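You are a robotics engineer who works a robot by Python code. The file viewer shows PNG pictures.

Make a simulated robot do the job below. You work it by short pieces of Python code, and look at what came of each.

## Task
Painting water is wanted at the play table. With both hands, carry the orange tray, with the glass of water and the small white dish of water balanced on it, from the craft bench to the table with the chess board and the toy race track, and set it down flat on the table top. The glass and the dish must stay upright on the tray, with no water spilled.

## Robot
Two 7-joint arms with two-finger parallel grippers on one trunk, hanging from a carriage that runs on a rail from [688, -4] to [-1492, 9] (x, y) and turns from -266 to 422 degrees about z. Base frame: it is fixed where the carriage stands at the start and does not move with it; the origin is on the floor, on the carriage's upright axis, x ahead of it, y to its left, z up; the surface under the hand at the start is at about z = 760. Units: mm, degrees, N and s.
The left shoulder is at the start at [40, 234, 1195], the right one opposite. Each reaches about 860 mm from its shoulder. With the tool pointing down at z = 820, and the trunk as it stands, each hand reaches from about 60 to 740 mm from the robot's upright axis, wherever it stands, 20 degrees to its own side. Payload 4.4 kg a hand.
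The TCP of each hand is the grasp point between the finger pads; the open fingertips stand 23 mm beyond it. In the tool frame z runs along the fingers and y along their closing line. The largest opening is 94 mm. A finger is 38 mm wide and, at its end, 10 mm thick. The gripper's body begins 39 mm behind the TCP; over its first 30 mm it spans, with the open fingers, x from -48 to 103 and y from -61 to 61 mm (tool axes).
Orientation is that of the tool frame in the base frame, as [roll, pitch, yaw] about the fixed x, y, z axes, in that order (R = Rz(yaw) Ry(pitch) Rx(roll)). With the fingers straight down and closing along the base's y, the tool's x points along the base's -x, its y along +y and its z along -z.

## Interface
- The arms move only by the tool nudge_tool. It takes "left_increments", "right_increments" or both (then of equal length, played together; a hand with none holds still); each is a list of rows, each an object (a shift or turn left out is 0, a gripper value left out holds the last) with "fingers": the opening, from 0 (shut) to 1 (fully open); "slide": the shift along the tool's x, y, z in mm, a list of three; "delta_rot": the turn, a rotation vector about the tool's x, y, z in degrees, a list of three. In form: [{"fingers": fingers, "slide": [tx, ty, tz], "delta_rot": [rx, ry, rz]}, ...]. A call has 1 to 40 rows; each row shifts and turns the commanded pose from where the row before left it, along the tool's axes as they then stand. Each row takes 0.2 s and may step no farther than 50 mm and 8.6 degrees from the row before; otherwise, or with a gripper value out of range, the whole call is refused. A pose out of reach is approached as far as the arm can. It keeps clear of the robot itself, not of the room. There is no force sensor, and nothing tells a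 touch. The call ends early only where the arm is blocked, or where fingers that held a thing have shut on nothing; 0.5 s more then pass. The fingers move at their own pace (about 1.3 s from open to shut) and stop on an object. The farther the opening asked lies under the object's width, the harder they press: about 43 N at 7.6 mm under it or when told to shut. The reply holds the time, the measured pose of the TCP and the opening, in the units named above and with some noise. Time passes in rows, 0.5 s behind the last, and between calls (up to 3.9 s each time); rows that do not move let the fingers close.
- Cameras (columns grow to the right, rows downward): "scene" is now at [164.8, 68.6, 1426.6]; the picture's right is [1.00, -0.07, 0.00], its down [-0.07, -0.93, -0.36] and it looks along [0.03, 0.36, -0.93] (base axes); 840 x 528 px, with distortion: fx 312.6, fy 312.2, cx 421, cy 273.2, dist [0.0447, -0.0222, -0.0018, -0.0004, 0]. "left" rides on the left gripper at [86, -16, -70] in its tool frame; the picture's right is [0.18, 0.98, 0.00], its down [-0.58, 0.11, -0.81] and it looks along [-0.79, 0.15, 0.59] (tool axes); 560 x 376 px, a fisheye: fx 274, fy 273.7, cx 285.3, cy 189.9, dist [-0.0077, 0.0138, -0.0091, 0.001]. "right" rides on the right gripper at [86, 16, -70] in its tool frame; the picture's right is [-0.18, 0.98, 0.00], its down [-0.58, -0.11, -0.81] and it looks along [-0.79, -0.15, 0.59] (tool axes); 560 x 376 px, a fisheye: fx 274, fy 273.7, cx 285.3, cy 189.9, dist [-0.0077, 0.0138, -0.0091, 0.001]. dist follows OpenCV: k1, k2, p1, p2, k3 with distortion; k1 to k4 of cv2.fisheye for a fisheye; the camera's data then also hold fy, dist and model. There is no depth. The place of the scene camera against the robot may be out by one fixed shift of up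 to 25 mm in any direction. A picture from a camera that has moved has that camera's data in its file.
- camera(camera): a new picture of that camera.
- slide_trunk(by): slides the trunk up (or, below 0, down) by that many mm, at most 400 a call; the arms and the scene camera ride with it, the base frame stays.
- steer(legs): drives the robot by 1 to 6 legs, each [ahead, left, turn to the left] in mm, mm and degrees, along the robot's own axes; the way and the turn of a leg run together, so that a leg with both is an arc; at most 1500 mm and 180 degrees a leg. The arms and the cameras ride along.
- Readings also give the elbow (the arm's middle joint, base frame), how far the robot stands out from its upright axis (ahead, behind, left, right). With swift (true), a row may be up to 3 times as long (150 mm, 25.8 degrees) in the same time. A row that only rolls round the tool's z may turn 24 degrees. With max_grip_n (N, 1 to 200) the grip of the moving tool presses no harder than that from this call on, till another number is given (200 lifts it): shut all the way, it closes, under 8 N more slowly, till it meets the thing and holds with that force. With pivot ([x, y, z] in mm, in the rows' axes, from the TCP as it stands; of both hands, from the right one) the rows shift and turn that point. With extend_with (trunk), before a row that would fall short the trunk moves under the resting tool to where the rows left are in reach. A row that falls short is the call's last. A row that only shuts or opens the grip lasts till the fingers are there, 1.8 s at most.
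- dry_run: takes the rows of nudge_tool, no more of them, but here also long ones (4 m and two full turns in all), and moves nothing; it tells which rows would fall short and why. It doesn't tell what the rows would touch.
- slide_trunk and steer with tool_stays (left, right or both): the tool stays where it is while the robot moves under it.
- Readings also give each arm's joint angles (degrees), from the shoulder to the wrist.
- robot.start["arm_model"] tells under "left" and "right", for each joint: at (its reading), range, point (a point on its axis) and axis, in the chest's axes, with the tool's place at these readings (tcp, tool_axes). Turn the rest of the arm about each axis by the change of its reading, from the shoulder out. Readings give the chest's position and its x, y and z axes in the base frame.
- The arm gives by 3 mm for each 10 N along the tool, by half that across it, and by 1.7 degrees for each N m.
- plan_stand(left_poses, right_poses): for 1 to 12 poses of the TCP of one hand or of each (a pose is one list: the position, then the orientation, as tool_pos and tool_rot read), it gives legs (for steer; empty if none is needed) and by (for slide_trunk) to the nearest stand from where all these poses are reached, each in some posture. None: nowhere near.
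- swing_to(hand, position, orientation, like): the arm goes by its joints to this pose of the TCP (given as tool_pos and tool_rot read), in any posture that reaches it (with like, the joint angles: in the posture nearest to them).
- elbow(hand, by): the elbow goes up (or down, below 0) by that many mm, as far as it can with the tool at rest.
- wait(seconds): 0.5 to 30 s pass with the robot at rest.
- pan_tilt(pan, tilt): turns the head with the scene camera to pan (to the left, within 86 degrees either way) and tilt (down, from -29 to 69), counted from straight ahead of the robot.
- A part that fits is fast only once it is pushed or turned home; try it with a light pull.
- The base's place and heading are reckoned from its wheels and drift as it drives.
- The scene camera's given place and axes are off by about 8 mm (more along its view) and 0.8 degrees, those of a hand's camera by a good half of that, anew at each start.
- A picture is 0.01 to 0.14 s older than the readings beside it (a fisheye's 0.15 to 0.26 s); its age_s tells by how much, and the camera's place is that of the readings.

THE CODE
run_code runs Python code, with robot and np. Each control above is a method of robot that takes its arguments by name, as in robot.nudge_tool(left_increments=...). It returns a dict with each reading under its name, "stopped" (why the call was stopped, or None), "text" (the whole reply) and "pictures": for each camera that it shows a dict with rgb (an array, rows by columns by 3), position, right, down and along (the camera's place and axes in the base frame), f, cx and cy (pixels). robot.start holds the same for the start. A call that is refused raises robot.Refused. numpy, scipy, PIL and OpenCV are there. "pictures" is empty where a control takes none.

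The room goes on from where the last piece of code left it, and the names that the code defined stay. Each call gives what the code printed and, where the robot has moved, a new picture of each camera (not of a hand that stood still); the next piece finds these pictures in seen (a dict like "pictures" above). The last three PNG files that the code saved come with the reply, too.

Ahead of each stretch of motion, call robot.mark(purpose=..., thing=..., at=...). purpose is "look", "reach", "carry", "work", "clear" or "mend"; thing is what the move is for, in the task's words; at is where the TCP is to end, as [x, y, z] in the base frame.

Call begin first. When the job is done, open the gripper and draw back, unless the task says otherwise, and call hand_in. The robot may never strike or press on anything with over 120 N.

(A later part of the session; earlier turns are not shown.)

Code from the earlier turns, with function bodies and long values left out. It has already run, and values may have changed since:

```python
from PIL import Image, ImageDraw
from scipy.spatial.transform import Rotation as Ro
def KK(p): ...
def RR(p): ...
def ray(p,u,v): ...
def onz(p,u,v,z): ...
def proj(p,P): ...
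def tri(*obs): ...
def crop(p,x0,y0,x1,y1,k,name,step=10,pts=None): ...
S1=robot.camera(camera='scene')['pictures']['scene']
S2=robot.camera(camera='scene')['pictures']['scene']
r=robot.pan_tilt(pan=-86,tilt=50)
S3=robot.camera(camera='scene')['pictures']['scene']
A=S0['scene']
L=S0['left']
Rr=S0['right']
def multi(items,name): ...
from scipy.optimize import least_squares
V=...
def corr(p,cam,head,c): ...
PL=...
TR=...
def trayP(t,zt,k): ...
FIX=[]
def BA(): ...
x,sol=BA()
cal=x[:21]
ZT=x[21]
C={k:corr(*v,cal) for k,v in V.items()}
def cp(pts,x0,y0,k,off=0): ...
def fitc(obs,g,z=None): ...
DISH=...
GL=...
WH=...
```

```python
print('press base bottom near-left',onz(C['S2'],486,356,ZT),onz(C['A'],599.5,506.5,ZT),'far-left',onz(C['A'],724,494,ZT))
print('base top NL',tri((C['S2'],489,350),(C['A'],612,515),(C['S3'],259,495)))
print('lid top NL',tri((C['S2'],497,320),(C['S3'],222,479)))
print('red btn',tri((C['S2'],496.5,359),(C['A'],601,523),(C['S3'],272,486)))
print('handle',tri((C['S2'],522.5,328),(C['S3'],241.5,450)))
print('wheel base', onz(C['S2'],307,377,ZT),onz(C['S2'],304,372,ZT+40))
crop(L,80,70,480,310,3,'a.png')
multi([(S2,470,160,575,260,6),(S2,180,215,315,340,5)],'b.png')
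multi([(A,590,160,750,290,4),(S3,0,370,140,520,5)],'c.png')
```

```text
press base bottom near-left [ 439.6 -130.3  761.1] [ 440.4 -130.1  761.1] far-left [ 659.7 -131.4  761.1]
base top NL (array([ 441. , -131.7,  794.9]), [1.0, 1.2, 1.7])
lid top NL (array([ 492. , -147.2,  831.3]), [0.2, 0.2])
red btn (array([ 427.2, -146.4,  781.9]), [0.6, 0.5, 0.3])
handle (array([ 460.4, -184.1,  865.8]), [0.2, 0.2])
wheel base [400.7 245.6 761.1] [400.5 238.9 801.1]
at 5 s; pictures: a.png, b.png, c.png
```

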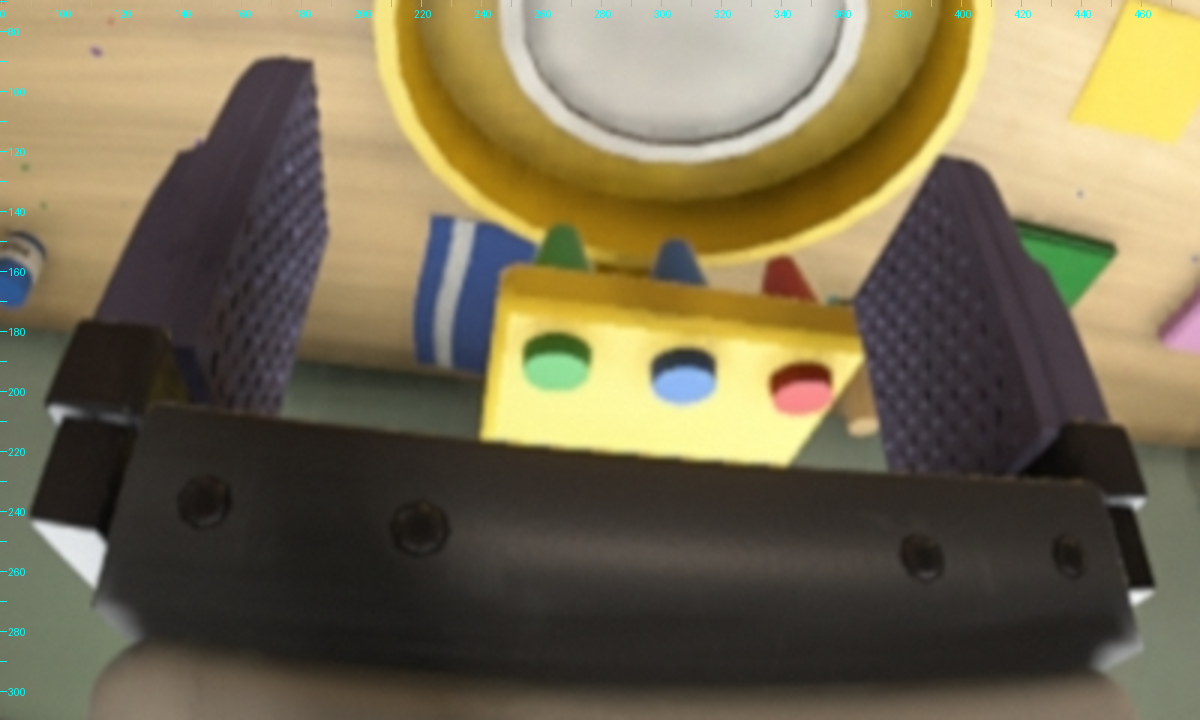

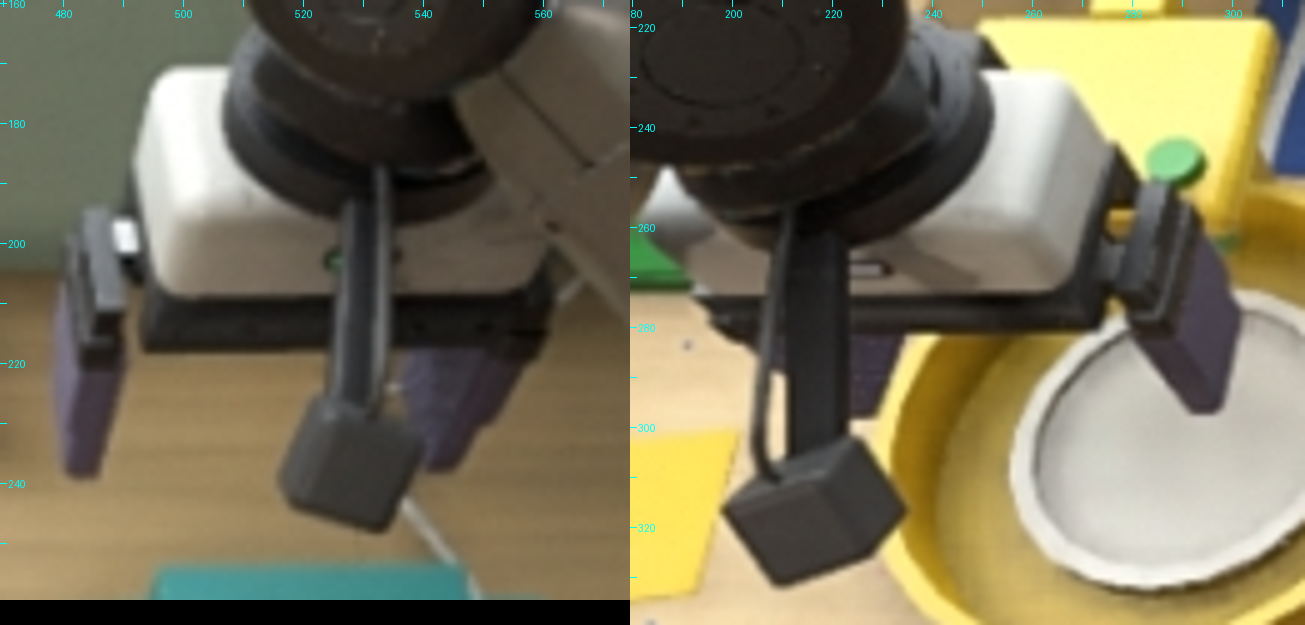

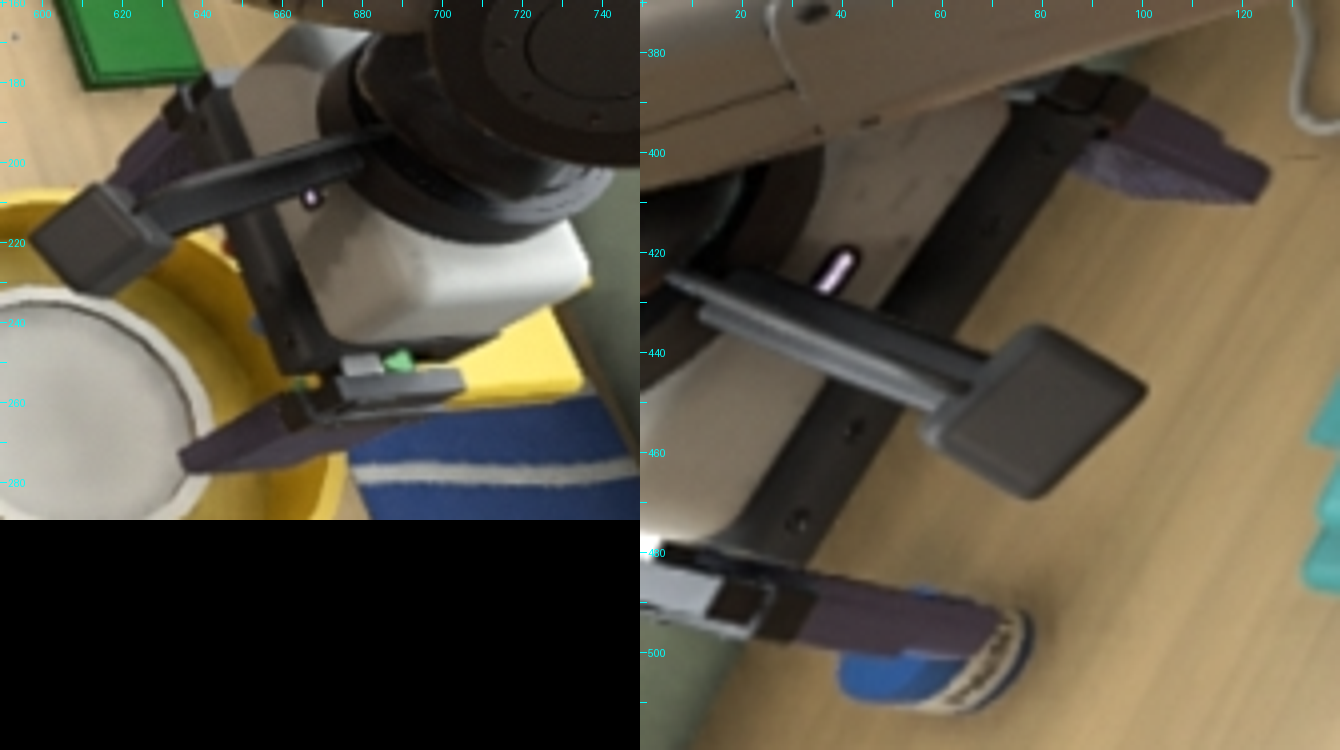

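```python
def pose(r,h): return np.array(r[h+'_tool_pos'],float),Ro.from_euler('xyz',r[h+'_tool_rot'],degrees=True).as_matrix()
pl,Rl=pose(robot.start,'left');pr,Rq=pose(robot.start,'right')
tips=np.array([[19,-47,23],[-19,-47,23],[19,47,23],[-19,47,23]],float)
print(proj(L,pl+tips@Rl.T),proj(C['L'],pl+tips@Rl.T));print(proj(Rr,pr+tips@Rq.T),proj(C['R'],pr+tips@Rq.T))
crop(C['R'],100,70,530,330,3,'a.png',pts=proj(C['R'],pr+tips@Rq.T))
def tl(X): return (X-pl)@Rl
def trr(X): return (X-pr)@Rq
print('L body corner',tl(tri((C['L'],129.5,204.5),(C['S2'],272,280.5),(C['A'],661,252.5))[0]))
print('L tip',tl(tri((C['L'],183.5,89.5),(C['S2'],292,297),(C['A'],635,273))[0]))
print('L cover corner',tl(tri((C['S2'],267,229),(C['A'],737,228))[0]),tl(tri((C['S2'],261,254),(C['A'],697,231))[0]))
def box(x,y,z,n=12):
    P=[]
    for t in np.linspace(0,1,n):
        for a in (0,1):
            for b in (0,1):
                P+= [[x[0]+t*(x[1]-x[0]),y[a],z[b]],[x[a],y[0]+t*(y[1]-y[0]),z[b]],[x[a],y[b],z[0]+t*(z[1]-z[0])]]
    return np.array(P)
G=np.r_[box((-19,19),(47,57),(-39,23)),box((-19,19),(-57,-47),(-39,23)),box((-40,40),(-45,45),(-85,-39))]
multi([(A,590,160,750,290,4,dict(pts=proj(C['A'],pl+G@Rl.T))),(S2,470,160,575,260,6,dict(pts=proj(C['S2'],pr+G@Rq.T)))],'b.png')
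```

```text
[[180.5  97.3]
 [186.8 158.3]
 [392.3 129. ]
 [361.6 179.3]] [[179.4  99.3]
 [185.9 159.1]
 [388.8 129.4]
 [358.8 178.9]]
[[175.3 125.8]
 [206.2 176.3]
 [386.5  93.8]
 [380.8 155.3]] [[170.9 121.6]
 [203.5 174.5]
 [391.8  88. ]
 [385.  152.8]]
L body corner [ 28.8 -44.7 -36. ]
L tip [ 20.3 -46.7  27.9]
L cover corner [-26.4 -41.  -78. ] [  4.2 -34.6 -64.3]
at 5 s; pictures: a.png, b.png
```

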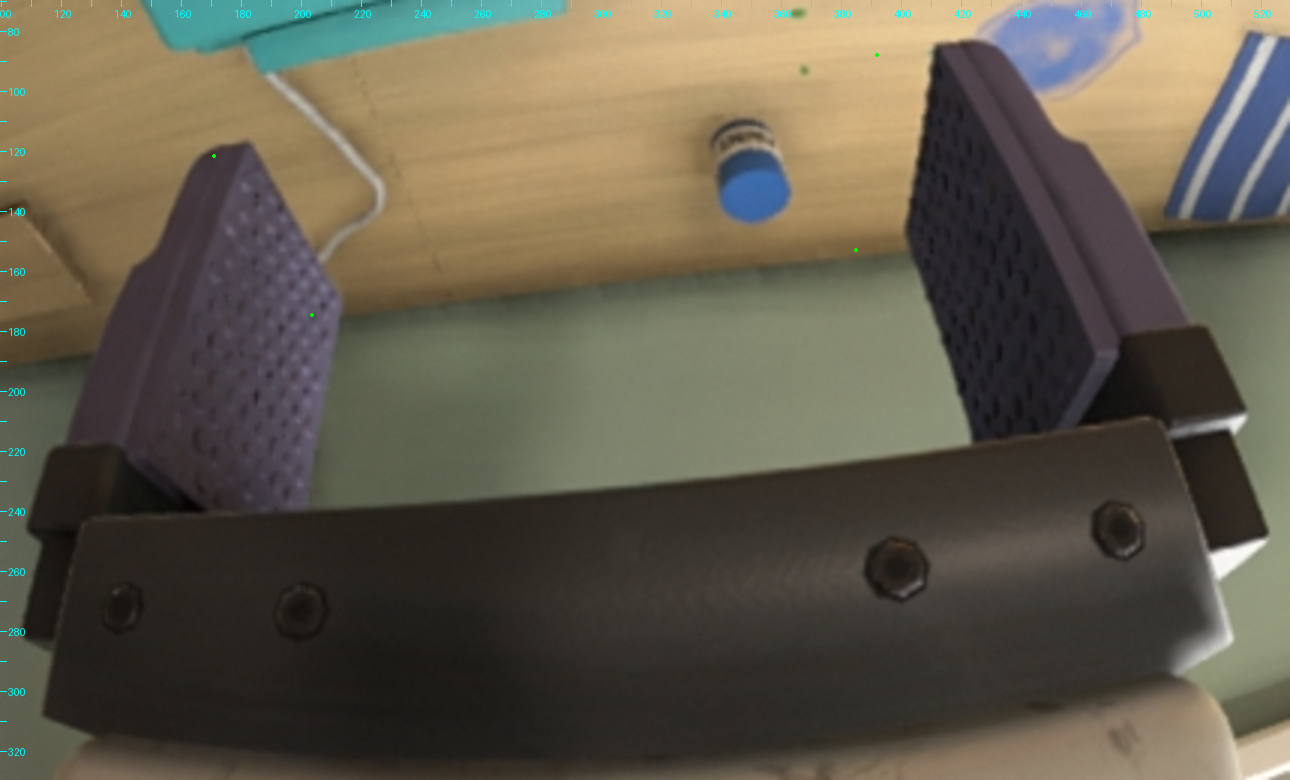

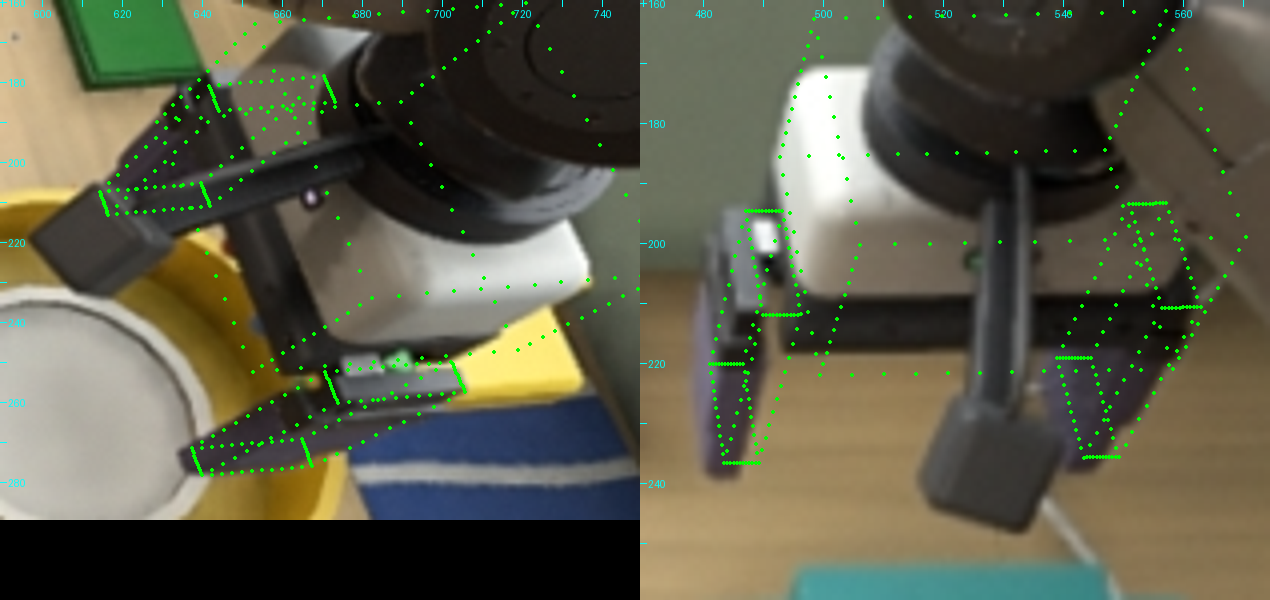

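```python
# gripper model params g: tip x,y,z ; screw x,y1,y2,z ; body corner x,y,z
g0=np.array([19,47,23, 30,18,37,-43, 29,44,-37.]);gs=np.array([1,.5,1.5, 5,5,5,5, 5,5,3.])
def gp(g,n):
    s=1 if n[-1]=='+' else -1;n=n[:-1]
    return np.array({'tn':[g[0],s*g[1],g[2]],'tf':[-g[0],s*g[1],g[2]],'s1':[g[3],s*g[4],g[6]],'s2':[g[3],s*g[5],g[6]],'b':[g[7],s*g[8],g[9]]}[n])
GO=[('L',(pl,Rl),{'tn-':(183.5,89.5),'tf-':(188.8,147.8),'tn+':(392.2,121.5),'tf+':(364.5,169.5),'s2-':(147.5,236.3),'s1-':(219.5,245.5),'s1+':(387,255.3),'s2+':(435.8,254.8),'b-':(129.5,204.5),'b+':(445.5,230)}),
('R',(pr,Rq),{'tn-':(181.8,116.8),'tf-':(213.2,168.8),'tn+':(411.2,84.8),'tf+':(401.5,146.8),'s2-':(140.5,272),'s1-':(199.7,273),'s1+':(398.7,259),'s2+':(472.2,246.2),'b-':(127.5,242.3),'b+':(486.5,208.5)}),
('S2',(pl,Rl),{'tn-':(292,297)}),('S2',(pr,Rq),{'tn+':(485.5,238.7),'tn-':(540.5,237.7)}),('A',(pl,Rl),{'tn-':(634.3,273)}),('S3',(pr,Rq),{'tn-':(122.3,410.1)})]
def BA(verbose=True):
    names=list(PL)
    x0=np.r_[np.zeros(21),760,465,40,0,135,215,34,g0,np.concatenate([onz(V[list(PL[n])[0]][0],*list(PL[n].values())[0],760)[:2] for n in names])]
    def f(x,lab=None):
        c=x[:21];zt=x[21];t=x[22:28];g=x[28:38];C={k:corr(*v,c) for k,v in V.items()};r=[]
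        def add(k,P,uv,sg,n):
            e=proj(C[k],P)[0]-uv;r.extend(e/sg)
            if lab is not None and np.abs(e/sg).max()>1.8: lab.append((k,n,np.round(e,1).tolist()))
        for i,n in enumerate(names):
            P=np.r_[x[38+2*i:40+2*i],zt]
            for k,uv in PL[n].items(): add(k,P,uv,.4,n)
        for kk,o in TR.items():
            for k,uv in o.items(): add(k,trayP(t,zt,kk),uv,.7 if V[k][1]=='scene' else 1,kk)
        for k,(p,R),o in GO:
            for n,uv in o.items(): add(k,p+R@gp(g,n),uv,1,n)
        r+=list(c/np.array([5,5,8,.5,.5,.5]+[3,3,4,.3,.3,.3]*2+[12]*3))+[(zt-760)/3]+list((g-g0)/gs)
        return np.array(r)
    s=least_squares(f,x0,loss='soft_l1');x=s.x
    sd=np.sqrt(np.diag(np.linalg.inv(s.jac.T@s.jac)));lab=[];f(x,lab)
    print('rms',np.sqrt(np.mean(s.fun**2)),'\ncam',np.round(x[:21],2).tolist(),'\nzt',x[21],sd[21],'\ntray',x[22:28],sd[22:28],'\ng',x[28:38],'\n',lab)
    return x,s
x,sol=BA();cal=x[:21];ZT=x[21];TRAY=x[22:28];C={k:corr(*v,cal) for k,v in V.items()}
print('dish',fitc(DISH,[470,80,800,50]));print('glass',fitc(GL,[470,-20,860,40]));print('wheel',fitc(WH,[520,290,860,110]))
```

```text
rms 0.5754291962134523 
cam [-0.84, 6.83, 6.96, 0.03, -0.03, 0.79, -1.78, 3.68, -1.42, -0.16, 0.27, 0.31, -8.1, 0.44, 8.81, -0.75, 0.38, 0.24, -9.53, 1.07, 2.99] 
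zt 759.2102514917897 1.8164592898164753 
tray [468.1  36.2  -0.4 137.4 218.3  34.3] [1.3 0.7 0.2 1.1 1.1 1.8] 
g [ 18.1  47.7  23.9  26.5  21.4  38.9 -46.9  25.9  46.6 -38.2] 
 [('L', (1, -1, 1), [2.3, -0.2])]
dish (array([469.8,  81.4, 785.1,  54.8]), array([ 0.3,  0.1,  0.4,  1.2, -0.1,  1. , -0.2, -0.1,  0.6, -1.5, -1.5]))
glass (array([467.7, -18.4, 854.6,  39.9]), array([-0.1,  0.8, -1.6, -0.5,  0.2,  0.3,  0.5, -0.7,  0.9,  0.1,  0.6,
       -0.4]))
wheel (array([557.5, 292.6, 836.8, 119.3]), array([ 0.3,  0.2, -3. ,  4.7, -1.7, -1.2, -2. , -4. ,  0.4,  6.5]))
at 5 s; pictures: none, as the robot has not moved
```

```python
print('leg foot',onz(C['S1'],247,378,0),'corner',tri((C['S1'],221,262),(C['A'],163,15)))
for z in (600,650,700,760): print(z,onz(C['S1'],221,262,z),onz(C['S1'],5,525,z),onz(C['S1'],3,435,z),onz(C['A'],25,215,z))
print('shelf',onz(C['S3'],430,280,0),onz(C['S3'],735,290,0),'S3 edge',onz(C['S3'],839,415,700))
def Rt(a): # tool tilted forward by a
    a=np.radians(a);return np.array([[-np.cos(a),0,np.sin(a)],[0,1,0],[-np.sin(a),0,-np.cos(a)]])
def solid(x,y,z,s=2.):
    g=[np.linspace(a,b,max(2,int(abs(b-a)/s)+1)) for a,b in (x,y,z)];P=np.stack(np.meshgrid(*g,indexing='ij'),-1)
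    m=np.zeros(P.shape[:3],bool);m[[0,-1]]=1;m[:,[0,-1]]=1;m[:,:,[0,-1]]=1;return P[m]
def dbox(P,x,y,z):
    lo=np.array([x[0],y[0],z[0]]);hi=np.array([x[1],y[1],z[1]]);d=np.maximum(lo-P,P-hi)
    return (np.linalg.norm(np.maximum(d,0),axis=1)+np.minimum(d.max(1),0)).min()
th=np.linspace(0,2*np.pi,360)
def ring(c,r,z): return np.c_[c[0]+r*np.cos(th),c[1]+r*np.sin(th),np.full(len(th),z)]
dishP=ring((469.8,81.4),55,786);glassP=np.concatenate([ring((467.7,-18.4),33+7*t,763+92*t) for t in np.linspace(0,1,20)])
wallP=np.array([[x,y,793.5] for x in (399.4,403.4) for y in np.arange(-69,141.6,.5)])
def clr(p,a,side,op=14):
    R=Rt(a);o=op/2;s=-side
    yy=lambda t:sorted((s*o,s*(o+t)))
    T=lambda P:(P-p)@R
    ob=T(np.r_[dishP,glassP])
    return dict(fing=min(dbox(ob,(-19,19),yy(10),(-5,24)),dbox(ob,(-19,19),yy(14),(-39,-5))),wall=dbox(T(wallP),(-19,19),yy(10),(-39,24)),body48=dbox(ob,(-48,30),(-47,47),(-90,-38)),body30=dbox(ob,(-30,30),(-47,47),(-90,-38)))
def patch(p,a):
    g=np.stack(np.meshgrid(np.arange(-18.5,19),[0],np.arange(-22.5,23)),-1).reshape(-1,3)@Rt(a).T+p
    m=(g[:,2]<793.5)&(g[:,0]>399.4);return m.sum(),(g[m].mean(0) if m.any() else 0),g[:,2].min()
for side,y,key in((1,143.4,'body48'),(-1,-71,'body48'),(-1,-71,'body30')):
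  for a in (20,25,30,35,40,45,50):
    best=None
    for X in np.arange(410,445,1.):
        for Z in np.arange(790,815,1.):
            p=np.array([X,y,Z]);c=clr(p,a,side)
            if c['fing']>3 and c['wall']>2.5 and c[key]>6:
                ar=patch(p,a)
                if best is None or ar[0]>best[1][0]:best=(p,ar,{k:round(v,1) for k,v in c.items()})
                break
    print(side,key,a,best)
```

```text
leg foot [-735.  1297.9   -0. ] corner (array([-618.2, 1333.8,  737.2]), [3.6, 3.6])
600 [-768.  1561.2  600. ] [-800.3  430.9  600. ] [-1002.7   671.6   600. ] [-992.9  670.5  600. ]
650 [-715.2 1479.   650. ] [-745.6  413.2  650. ] [-936.5  640.1  650. ] [-923.   633.7  650. ]
700 [-662.4 1396.7  700. ] [-690.9  395.4  700. ] [-870.2  608.6  700. ] [-853.2  596.8  700. ]
760 [-599. 1298.  760.] [-625.3  374.1  760. ] [-790.8  570.8  760. ] [-769.3  552.6  760. ]
shelf [  190.5 -1258.      0. ] [-1515.5 -1276.7     0. ] S3 edge [-754.4 -357.1  700. ]
1 body48 20 (array([421. , 143.4, 809. ]), (np.int64(248), array([421. , 143.4, 789.3]), np.float64(781.5295433807922)), {'fing': np.float64(3.2), 'wall': np.float64(2.8), 'body48': np.float64(58.0), 'body30': np.float64(58.0)})
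1 body48 25 (array([420. , 143.4, 809. ]), (np.int64(234), array([419.9, 143.4, 789.1]), np.float64(780.7896369494724)), {'fing': np.float64(3.9), 'wall': np.float64(2.6), 'body48': np.float64(57.3), 'body30': np.float64(57.3)})
1 body48 30 (array([420. , 143.4, 808. ]), (np.int64(257), array([420.8, 143.4, 788.5]), np.float64(779.2644284148502)), {'fing': np.float64(3.4), 'wall': np.float64(2.6), 'body48': np.float64(55.1), 'body30': np.float64(55.1)})
1 body48 35 (array([420. , 143.4, 808. ]), (np.int64(247), array([421.3, 143.4, 788.4]), np.float64(778.9579149310033)), {'fing': np.float64(3.5), 'wall': np.float64(2.9), 'body48': np.float64(53.8), 'body30': np.float64(53.8)})
1 body48 40 (array([420. , 143.4, 808. ]), (np.int64(239), array([422. , 143.4, 788.4]), np.float64(778.872429250622)), {'fing': np.float64(3.5), 'wall': np.float64(3.0), 'body48': np.float64(52.3), 'body30': np.float64(52.3)})
1 body48 45 (array([420. , 143.4, 808. ]), (np.int64(231), array([422.8, 143.4, 788.4]), np.float64(779.0086219713515)), {'fing': np.float64(3.2), 'wall': np.float64(3.0), 'body48': np.float64(50.8), 'body30': np.float64(50.8)})
1 body48 50 (array([419. , 143.4, 809. ]), (np.int64(195), array([422.8, 143.4, 788.9]), np.float64(780.3654565843518)), {'fing': np.float64(3.9), 'wall': np.float64(2.9), 'body48': np.float64(50.5), 'body30': np.float64(50.5)})
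-1 body48 20 None
-1 body48 25 None
-1 body48 30 (array([417., -71., 813.]), (np.int64(114), array([415.9, -71. , 790.2]), np.float64(784.2644284148502)), {'fing': np.float64(6.0), 'wall': np.float64(2.5), 'body48': np.float64(7.2), 'body30': np.float64(7.2)})
-1 body48 35 (array([419., -71., 810.]), (np.int64(187), array([419.8, -71. , 789.1]), np.float64(780.9579149310033)), {'fing': np.float64(4.6), 'wall': np.float64(3.2), 'body48': np.float64(6.3), 'body30': np.float64(7.1)})
-1 body48 40 (array([420., -71., 808.]), (np.int64(239), array([422. , -71. , 788.4]), np.float64(778.872429250622)), {'fing': np.float64(3.8), 'wall': np.float64(3.0), 'body48': np.float64(7.2), 'body30': np.float64(9.6)})
-1 body48 45 (array([421., -71., 807.]), (np.int64(253), array([423.8, -71. , 787.9]), np.float64(778.0086219713515)), {'fing': np.float64(3.6), 'wall': np.float64(3.0), 'body48': np.float64(9.0), 'body30': np.float64(12.7)})
-1 body48 50 (array([420., -71., 808.]), (np.int64(223), array([423.7, -71. , 788.5]), np.float64(779.3654565843518)), {'fing': np.float64(3.2), 'wall': np.float64(2.8), 'body48': np.float64(13.9), 'body30': np.float64(17.8)})
-1 body30 20 None
-1 body30 25 None
-1 body30 30 (array([417., -71., 813.]), (np.int64(114), array([415.9, -71. , 790.2]), np.float64(784.2644284148502)), {'fing': np.float64(6.0), 'wall': np.float64(2.5), 'body48': np.float64(7.2), 'body30': np.float64(7.2)})
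-1 body30 35 (array([419., -71., 809.]), (np.int64(216), array([420.1, -71. , 788.8]), np.float64(779.9579149310033)), {'fing': np.float64(4.8), 'wall': np.float64(2.7), 'body48': np.float64(5.5), 'body30': np.float64(6.7)})
-1 body30 40 (array([423., -71., 804.]), (np.int64(379), array([425.5, -71. , 787.1]), np.float64(774.872429250622)), {'fing': np.float64(3.1), 'wall': np.float64(2.8), 'body48': np.float64(2.2), 'body30': np.float64(7.0)})
-1 body30 45 (array([421., -71., 807.]), (np.int64(253), array([423.8, -71. , 787.9]), np.float64(778.0086219713515)), {'fing': np.float64(3.6), 'wall': np.float64(3.0), 'body48': np.float64(9.0), 'body30': np.float64(12.7)})
-1 body30 50 (array([420., -71., 808.]), (np.int64(223), array([423.7, -71. , 788.5]), np.float64(779.3654565843518)), {'fing': np.float64(3.2), 'wall': np.float64(2.8), 'body48': np.float64(13.9), 'body30': np.float64(17.8)})
at 5 s; pictures: none, as the robot has not moved
```

```python
from scipy.spatial.transform import Slerp
def ease(n):
    t=np.arange(1,n+1)/n;return t**3*(10-15*t+6*t*t)
def rows_from(p0,R0,poses,fing=None):
    rows=[];p,R=p0,R0
    for i,(p1,R1) in enumerate(poses):
        r={'slide':[float(v) for v in R.T@(p1-p)],'delta_rot':[float(v) for v in Ro.from_matrix(R.T@R1).as_rotvec(degrees=True)]}
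        if fing is not None: r['fingers']=float(fing)
        rows.append(r);p,R=p1,R1
    return rows
def line(p0,R0,p1,R1,n,via=None):
    sl=Slerp([0,1],Ro.from_matrix([R0,R1]));p1=np.array(p1,float);out=[]
    for s in np.clip(ease(n),0,1):
        p=p0+(p1-p0)*s if via is None else (1-s)**2*p0+2*s*(1-s)*np.array(via,float)+s*s*p1
        out.append((p,sl(s).as_matrix()))
    return out
def show(r):
    for k in ('stopped','time','left_tool_pos','left_tool_rot','left_width','right_tool_pos','right_tool_rot','right_width','left_joint angles','right_joint angles','left_elbow','right_elbow','robot x, y, heading','chest position','stands out'): print(k,r.get(k))
last=r
aL,aR=38,45
gL=np.array([418.5,143.6,806.]);gR=np.array([422,-70.8,803.])
back=np.array([-np.sin(np.radians(32)),0,np.cos(np.radians(32))])
pL,RL=pose(last,'left');pR,RRr=pose(last,'right')
rl=rows_from(pL,RL,line(pL,RL,gL+75*back,Rt(aL),14),fing=0.15)
rr=rows_from(pR,RRr,line(pR,RRr,gR+75*back,Rt(aR),14,via=[380,-85,960]),fing=0.15)
print(robot.dry_run(left_increments=rl,right_increments=rr)['text'])
for p,R in line(pR,RRr,gR+75*back,Rt(aR),14,via=[380,-85,960]):
    ob=(glassP-p)@R;print(p,round(min(dbox(ob,(-19,19),(-21,21),(-39,24)),dbox(ob,(-48,103),(-47,47),(-90,-38))),1))
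```

```text
every row is in reach
[ 596.9 -159.9 1017.4] 185.4
[ 588.3 -156.9 1015.1] 178.3
[ 569.  -150.2 1009.6] 163.0
[ 539.7 -139.9 1000.3] 140.9
[ 504.1 -127.   987.2] 116.4
[ 467.5 -113.2  970.5] 93.7
[ 435.1 -100.3  951.1] 74.5
[410.4 -89.5 930.5] 60.2
[394.5 -81.5 910.5] 48.5
[386.2 -76.2 892.9] 38.5
[383.  -73.1 879.4] 30.8
[382.3 -71.5 870.9] 26.5
[382.2 -70.9 867.2] 25.0
[382.3 -70.8 866.6] 24.7
at 5 s; pictures: scene
```

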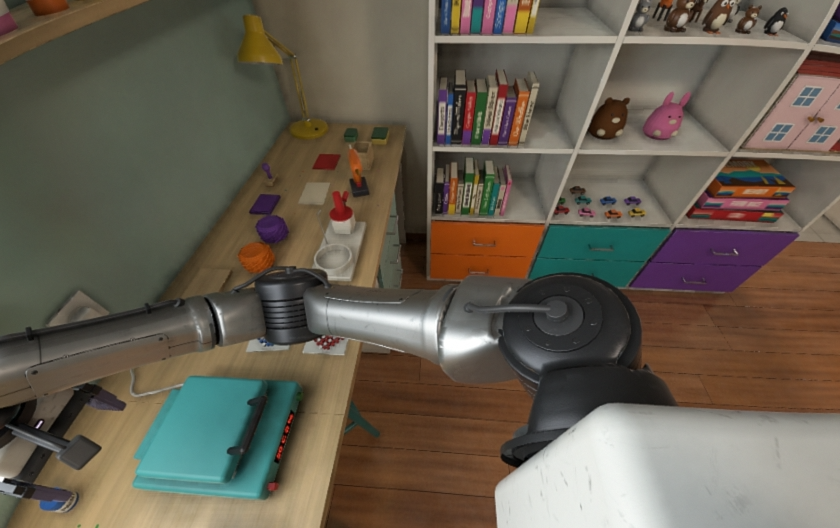

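```python
robot.mark(purpose="reach",thing="orange tray",at=[float(v) for v in gR+75*back])
robot.pan_tilt(pan=0,tilt=60)
last=robot.nudge_tool(left_increments=rl,right_increments=rr);show(last)
```

```text
stopped None
time 10.4
left_tool_pos [379.6, 145.0, 868.6]
left_tool_rot [179.9, 38.0, 180.0]
left_width 14.2
right_tool_pos [382.8, -70.0, 867.9]
right_tool_rot [-179.9, 45.0, -180.0]
right_width 13.9
left_joint angles [38.7, 42.8, -77.0, 136.1, 9.5, -94.2, 81.1]
right_joint angles [49.2, 30.1, -92.3, 130.6, 3.1, -100.5, 92.6]
left_elbow [230.4, 464.6, 969.7]
right_elbow [297.3, -393.1, 970.6]
robot x, y, heading [-1.3, 1.1, 0.2]
chest position [-0.4, -0.0, 1194.6]
stands out [412.0, 94.0, 539.0, 458.0]
at 10 s; pictures: scene, right, left
```

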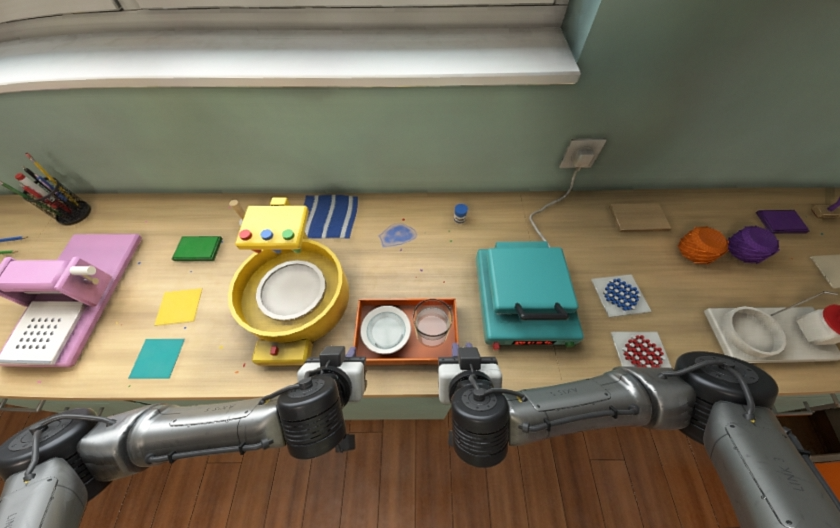

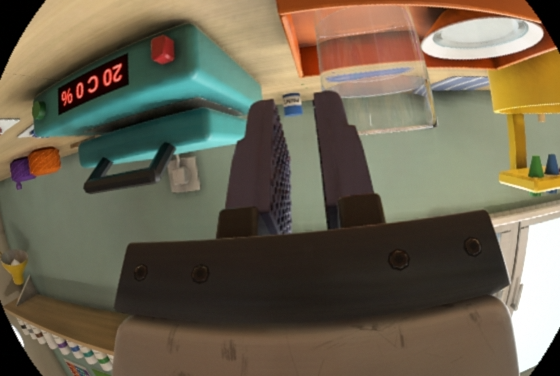

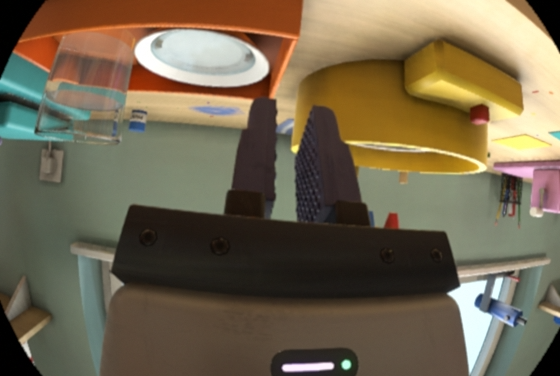

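```python
L1=seen['left'];R1=seen['right'];S4=seen['scene'];r1=last
V.update(L1=(L1,'left',0),R1=(R1,'right',0),S4=(S4,'scene',0.2));C={k:corr(*v,cal) for k,v in V.items()}
def traypts(t=None,zt=None,n=25):
    t=TRAY if t is None else t;zt=ZT if zt is None else zt
    return np.array([trayP(t,zt,k) for k in box((-1,1),(-1,1),(0,1),n)])
M=np.r_[traypts(),dishP[::10],ring((467.7,-18.4),40,854.6)[::10]]
crop(L1,100,0,360,160,5,'a.png',pts=proj(C['L1'],M))
crop(R1,250,0,560,160,5,'b.png',pts=proj(C['R1'],M))
crop(S4,290,285,520,420,6,'c.png',pts=proj(C['S4'],M))
```

```text
at 10 s; pictures: a.png, b.png, c.png
```

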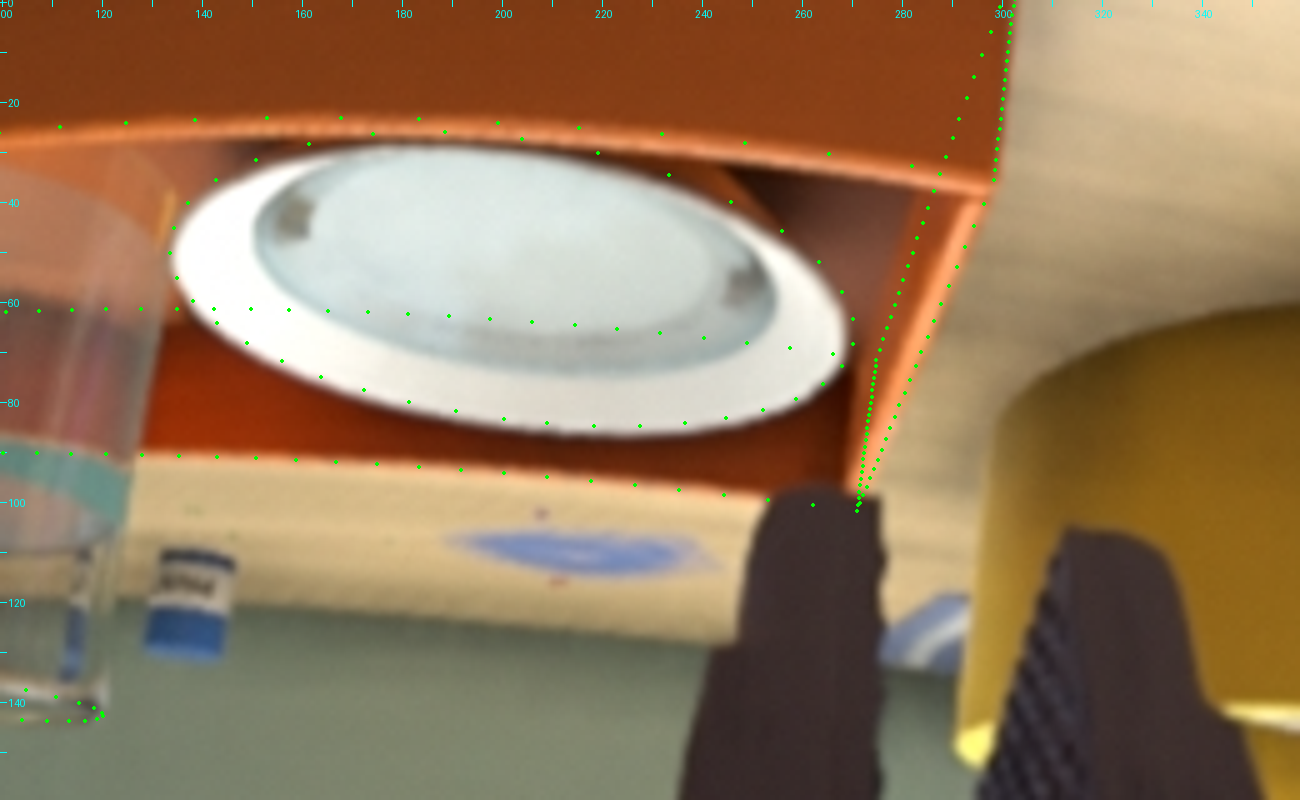

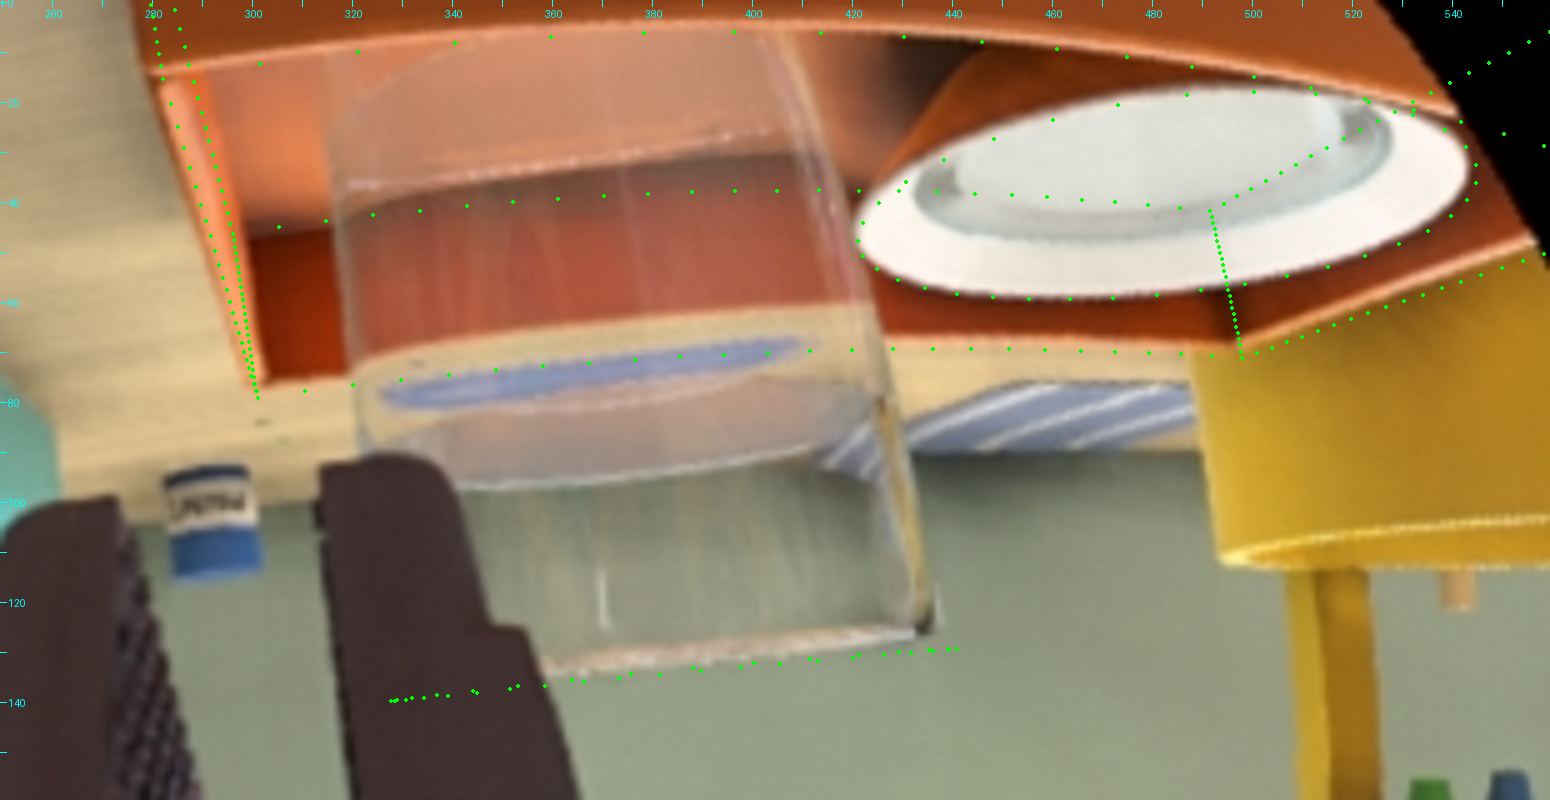

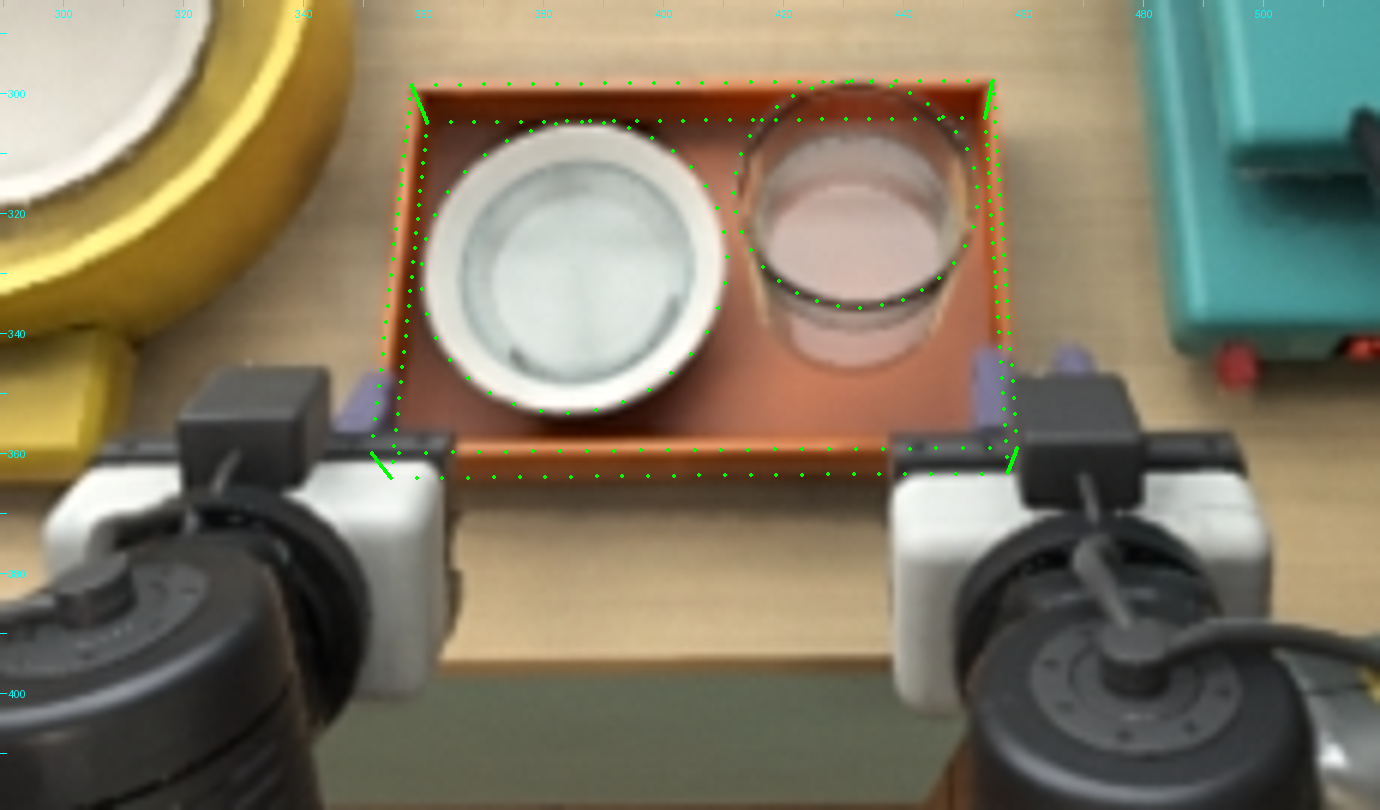

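```python
TR[(-1,1,1)]['L1']=(297.9,36.5);TR[(-1,-1,1)]['R1']=(278.7,13.0);TR[(1,-1,1)]['R1']=(298.9,77.7);TR[(1,1,1)]['R1']=(497.7,69.7);TR[(1,1,1)]['L1']=(271.8,100)
PL['purple2']['L1']=(207.8,102.3);PL['green1']['R1']=(302,84);PL['green2']['R1']=(306.3,87.5)
GO+=[]
x,sol=BA();cal=x[:21];ZT=x[21];TRAY=x[22:28];C={k:corr(*v,cal) for k,v in V.items()}
DISH['L1']=cp([(171,258),(848,345),(620,437),(300,167),(250,350),(700,185)],100,0,5)
DISH['R1']=cp([(855,232),(1469,160),(1080,298),(1220,86),(1000,122),(1350,255)],250,0,5)
d=fitc(DISH,[470,80,786,54]);print('dish',d);g=fitc(GL,[470,-20,860,40]);print('glass',g)
for k in [(-1,1,1),(1,1,1),(-1,-1,1),(1,-1,1)]: print(k,trayP(TRAY,ZT,k))
zt=ZT+TRAY[5]
print(onz(C['L1'],297.9,36.5,zt),onz(C['R1'],278.7,13,zt))
print('left wall',onz(C['L1'],288.7,60,zt),onz(C['L1'],283.3,60,zt),'right wall',onz(C['R1'],283.8,30,zt),onz(C['R1'],289.5,30,zt))
for h,k in (('left','L1'),('right','R1')):
    p,R=pose(r1,h);o=r1[h+'_width']/2+.7;print(h,proj(C[k],p+np.array([[18.1,-o,23.9],[18.1,o,23.9]])@R.T))
crop(L1,0,0,160,170,5,'a.png',pts=proj(C['L1'],np.r_[ring(g[0],g[0][3],g[0][2])[::10],ring(g[0],33,763)[::10]]))
```

```text
rms 0.663147268444745 
cam [-0.98, 6.92, 6.99, 0.03, -0.03, 0.77, -1.78, 3.13, -0.94, -0.21, 0.25, 0.29, -8.11, -0.18, 9.4, -0.88, 0.42, 0.22, -9.11, 0.56, 2.67] 
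zt 758.6256860295438 0.9434265899332972 
tray [468.8  35.6  -0.4 137.4 219.3  33.3] [0.8 0.4 0.2 0.8 0.7 0.8] 
g [ 18.   47.6  24.3  26.3  21.4  38.9 -46.2  25.7  46.7 -37.5] 
 [('R1', 'green1', [1.5, 0.0]), ('L', (1, -1, 1), [2.3, -0.3]), ('L1', (-1, 1, 1), [0.3, -2.4])]
dish (array([471. ,  80.7, 785.5,  55.1]), array([ 0.1, -0.5, -1.1,  1.8,  0.7, -0.7, -0.4, -0.7, -1. , -3.2, -1.4,
       -0.5, -0.2,  6.4, -4.6,  1.3,  1. , -0.3, -0.3,  0.2,  1.9,  3.6,
       -2.4]))
glass (array([468.4, -18.9, 853.6,  39.9]), array([-0. ,  0.8, -1.5, -0.6,  0.1,  0.4,  0.4, -0.6,  0.8, -0.1,  0.7,
       -0.2]))
(-1, 1, 1) [400.8 145.7 792. ]
(1, 1, 1) [538.2 144.8 792. ]
(-1, -1, 1) [399.3 -73.6 792. ]
(1, -1, 1) [536.8 -74.5 792. ]
[403.5 146.  792. ] [398.8 -73.9 792. ]
left wall [436.7 146.3 792. ] [438.  142.9 792. ] right wall [420.1 -74.3 792. ] [421.3 -71.3 792. ]
left [[278.1  98.8]
 [313.5 104.3]]
right [[279.7 104. ]
 [318.3  98.7]]
at 10 s; pictures: a.png
```

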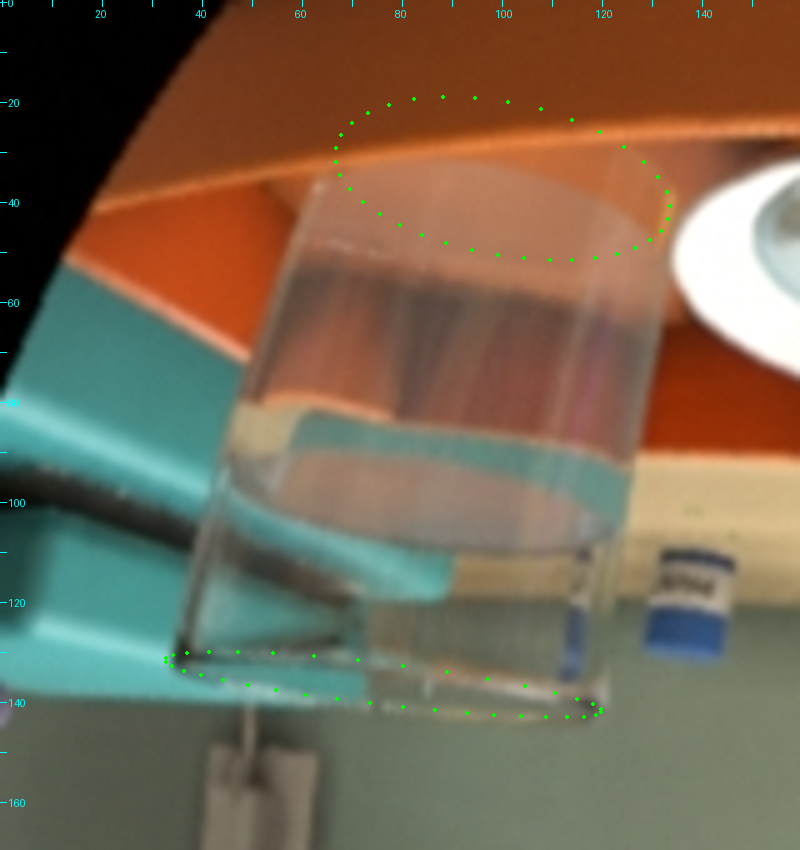

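```python
for h,pic,rd in (('left',L,robot.start),('right',Rr,robot.start),('left',L1,r1),('right',R1,r1)):
    p,R=pose(rd,h);print(h,(pic['position']-p)@R,np.round(R.T@pic['along'],4).tolist())
for i in range(2):
  for h in ('left','right'):
    q=robot.camera(camera=h);pic=q['pictures'][h];print(h,pic['position'],[ (k,q[k]) for k in q if k.startswith(h+'_tool') or k=='time'])
print(L1['position'],R1['position'])
print(proj(C['R'],pr+np.array([[18,-47.6,24.3],[18,-7.6,24.3],[18,7.6,24.3],[18,47.6,24.3]])@Rq.T))
```

```text
left [ 86.3 -15.6 -68.8] [-0.7921, 0.1489, 0.592]
right [ 85.3  16.9 -69.8] [-0.7937, -0.1478, 0.59]
left [ 86.6 -16.5 -70.5] [-0.7924, 0.1492, 0.5917]
right [ 88.   15.1 -69.7] [-0.793, -0.1486, 0.5908]
left [268.  128.4 870.8] []
right [271.3 -54.8 854.9] []
left [268.  128.4 870.8] []
right [271.3 -54.8 854.9] []
[268.  128.4 870.8] [271.3 -54.8 854.9]
[[182.4 116.6]
 [273.7  98.4]
 [312.4  92.9]
 [411.3  84.4]]
at 10 s; pictures: none, as the robot has not moved
```

```python
OFF={'left':((L['position']-pl)@Rl,Rl.T@RR(L)),'right':((Rr['position']-pr)@Rq,Rq.T@RR(Rr))}
def cpose(pic,h):
    R=Ro.from_matrix(RR(pic)@OFF[h][1].T).as_matrix();return pic['position']-R@OFF[h][0],R
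print(cpose(L1,'left')[0],cpose(R1,'right')[0])
dishP=ring((471,80.7),55.1,785.5);glassP=np.concatenate([ring((468.4,-18.9),34+6*t,762+91.5*t) for t in np.linspace(0,1,20)])
wallP=np.array([[x+(y+74)/220*2.2,y,792] for x in (399.3,402.3) for y in np.arange(-71,143,.5)])
def clr(p,a,side,op=14.5):
    R=Rt(a);o=op/2;s=-side
    yy=lambda t:sorted((s*o,s*(o+t)));T=lambda P:(P-p)@R;ob=T(np.r_[dishP,glassP])
    return dict(fing=min(dbox(ob,(-19,19),yy(10),(-5,24)),dbox(ob,(-19,19),yy(13),(-39,2))),wall=dbox(T(wallP),(-19,19),yy(10),(-39,24)),body=min(dbox(ob,(-48,0),(-16,16),(-90,-38)),dbox(ob,(-30,30),(-47,47),(-90,-37.5))))
def patch(p,a):
    g=np.stack(np.meshgrid(np.arange(-18.5,19),[0],np.arange(-22.5,23)),-1).reshape(-1,3)@Rt(a).T+p
    m=(g[:,2]<792)&(g[:,0]>400);return int(m.sum()),(g[m].mean(0) if m.any() else 0),round(g[:,2].min(),1)
for side,y in ((1,144.5),(1,146),(-1,-72.6),(-1,-74.5)):
  for a in ((30,34,38) if side>0 else (40,45,48)):
    best=None
    for X in np.arange(412,440,1.):
        for Z in np.arange(790,815,.5):
            p=np.array([X,y,Z]);c=clr(p,a,side)
            if c['fing']>2.5 and c['wall']>.5 and c['body']>5:
                ar=patch(p,a)
                if best is None or ar[0]>best[1][0]:best=(p,ar,{k:round(float(v),1) for k,v in c.items()})
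                break
    print(side,a,best)
```

```text
[378.3 144.2 869.8] [380.9 -71.9 865.8]
1 30 (array([420. , 144.5, 804.5]), (331, array([421.6, 144.5, 786.4]), np.float64(775.8)), {'fing': 2.6, 'wall': 0.8, 'body': 52.8})
1 34 (array([420. , 144.5, 804. ]), (338, array([421.8, 144.5, 786.1]), np.float64(775.0)), {'fing': 2.6, 'wall': 0.6, 'body': 51.5})
1 38 (array([420. , 144.5, 804. ]), (327, array([422.1, 144.5, 786.1]), np.float64(774.9)), {'fing': 2.8, 'wall': 0.7, 'body': 50.6})
1 30 (array([421., 146., 804.]), (351, array([422.8, 146. , 786.2]), np.float64(775.3)), {'fing': 2.7, 'wall': 1.4, 'body': 52.0})
1 34 (array([421. , 146. , 803.5]), (357, array([422.9, 146. , 785.9]), np.float64(774.5)), {'fing': 2.8, 'wall': 1.2, 'body': 50.7})
1 38 (array([421. , 146. , 802.5]), (385, array([423.4, 146. , 785.6]), np.float64(773.4)), {'fing': 2.5, 'wall': 0.5, 'body': 49.0})
-1 40 (array([425. , -72.6, 796. ]), (675, array([428.2, -72.6, 783.4]), np.float64(766.9)), {'fing': 3.1, 'wall': 0.8, 'body': 5.7})
-1 45 (array([427. , -72.6, 796. ]), (666, array([429.8, -72.6, 783.5]), np.float64(767.0)), {'fing': 2.5, 'wall': 1.2, 'body': 7.8})
-1 48 (array([425. , -72.6, 798.5]), (535, array([427.8, -72.6, 784.4]), np.float64(769.7)), {'fing': 2.6, 'wall': 0.9, 'body': 12.3})
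-1 40 (array([426. , -74.5, 794.5]), (750, array([429.1, -74.5, 782.8]), np.float64(765.4)), {'fing': 4.9, 'wall': 0.6, 'body': 5.2})
-1 45 (array([430. , -74.5, 792.5]), (855, array([432.6, -74.5, 782.3]), np.float64(763.5)), {'fing': 3.6, 'wall': 0.8, 'body': 5.6})
-1 48 (array([433. , -74.5, 791. ]), (930, array([435.1, -74.5, 781.8]), np.float64(762.2)), {'fing': 3.0, 'wall': 0.7, 'body': 5.0})
at 10 s; pictures: none, as the robot has not moved
```

```python
gL=np.array([420.5,145,803.5]);gR=np.array([426,-73.2,797.5])
cL=cpose(L1,'left')[0];cR=cpose(R1,'right')[0]
for t in (.3,.5,.7,.85,1): print(t,{k:round(float(v),1) for k,v in clr(cL+t*(gL-cL),aL,1).items()},{k:round(float(v),1) for k,v in clr(cR+t*(gR-cR),aR,-1).items()})
def shift(dL,dR,n,RL_=None,RR_=None,**kw):
    RL_=Rt(aL) if RL_ is None else RL_;RR_=Rt(aR) if RR_ is None else RR_;z=np.zeros(3)
    return robot.nudge_tool(left_increments=rows_from(z,RL_,line(z,RL_,dL,RL_,n)),right_increments=rows_from(z,RR_,line(z,RR_,dR,RR_,n)),**kw)
robot.mark(purpose="reach",thing="orange tray",at=[float(v) for v in gR])
last=shift(.85*(gL-cL),.85*(gR-cR),7);show(last)
```

```text
0.3 {'fing': 50.3, 'wall': 29.2, 'body': 104.3} {'fing': 17.3, 'wall': 22.9, 'body': 55.9}
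0.5 {'fing': 35.9, 'wall': 14.2, 'body': 88.7} {'fing': 11.8, 'wall': 10.3, 'body': 40.0}
0.7 {'fing': 21.9, 'wall': 3.0, 'body': 73.2} {'fing': 7.2, 'wall': 6.4, 'body': 24.8}
0.85 {'fing': 11.9, 'wall': 1.9, 'body': 61.6} {'fing': 4.7, 'wall': 4.0, 'body': 15.1}
1 {'fing': 2.6, 'wall': 0.8, 'body': 49.9} {'fing': 3.1, 'wall': 1.5, 'body': 9.0}
stopped None
time 12.3
left_tool_pos [414.2, 144.3, 813.2]
left_tool_rot [179.8, 38.0, -180.0]
left_width 14.2
right_tool_pos [420.3, -71.2, 809.9]
right_tool_rot [-179.9, 45.0, -179.9]
right_width 13.9
left_joint angles [36.7, 41.4, -77.6, 124.1, 7.0, -83.4, 79.8]
right_joint angles [47.7, 30.0, -93.5, 118.6, 0.9, -88.6, 92.9]
left_elbow [226.6, 456.1, 960.7]
right_elbow [289.6, -395.7, 966.4]
robot x, y, heading [-1.3, 1.1, 0.2]
chest position [-0.3, 0.0, 1195.6]
stands out [451.0, 94.0, 531.0, 459.0]
at 12 s; pictures: scene, right, left
```

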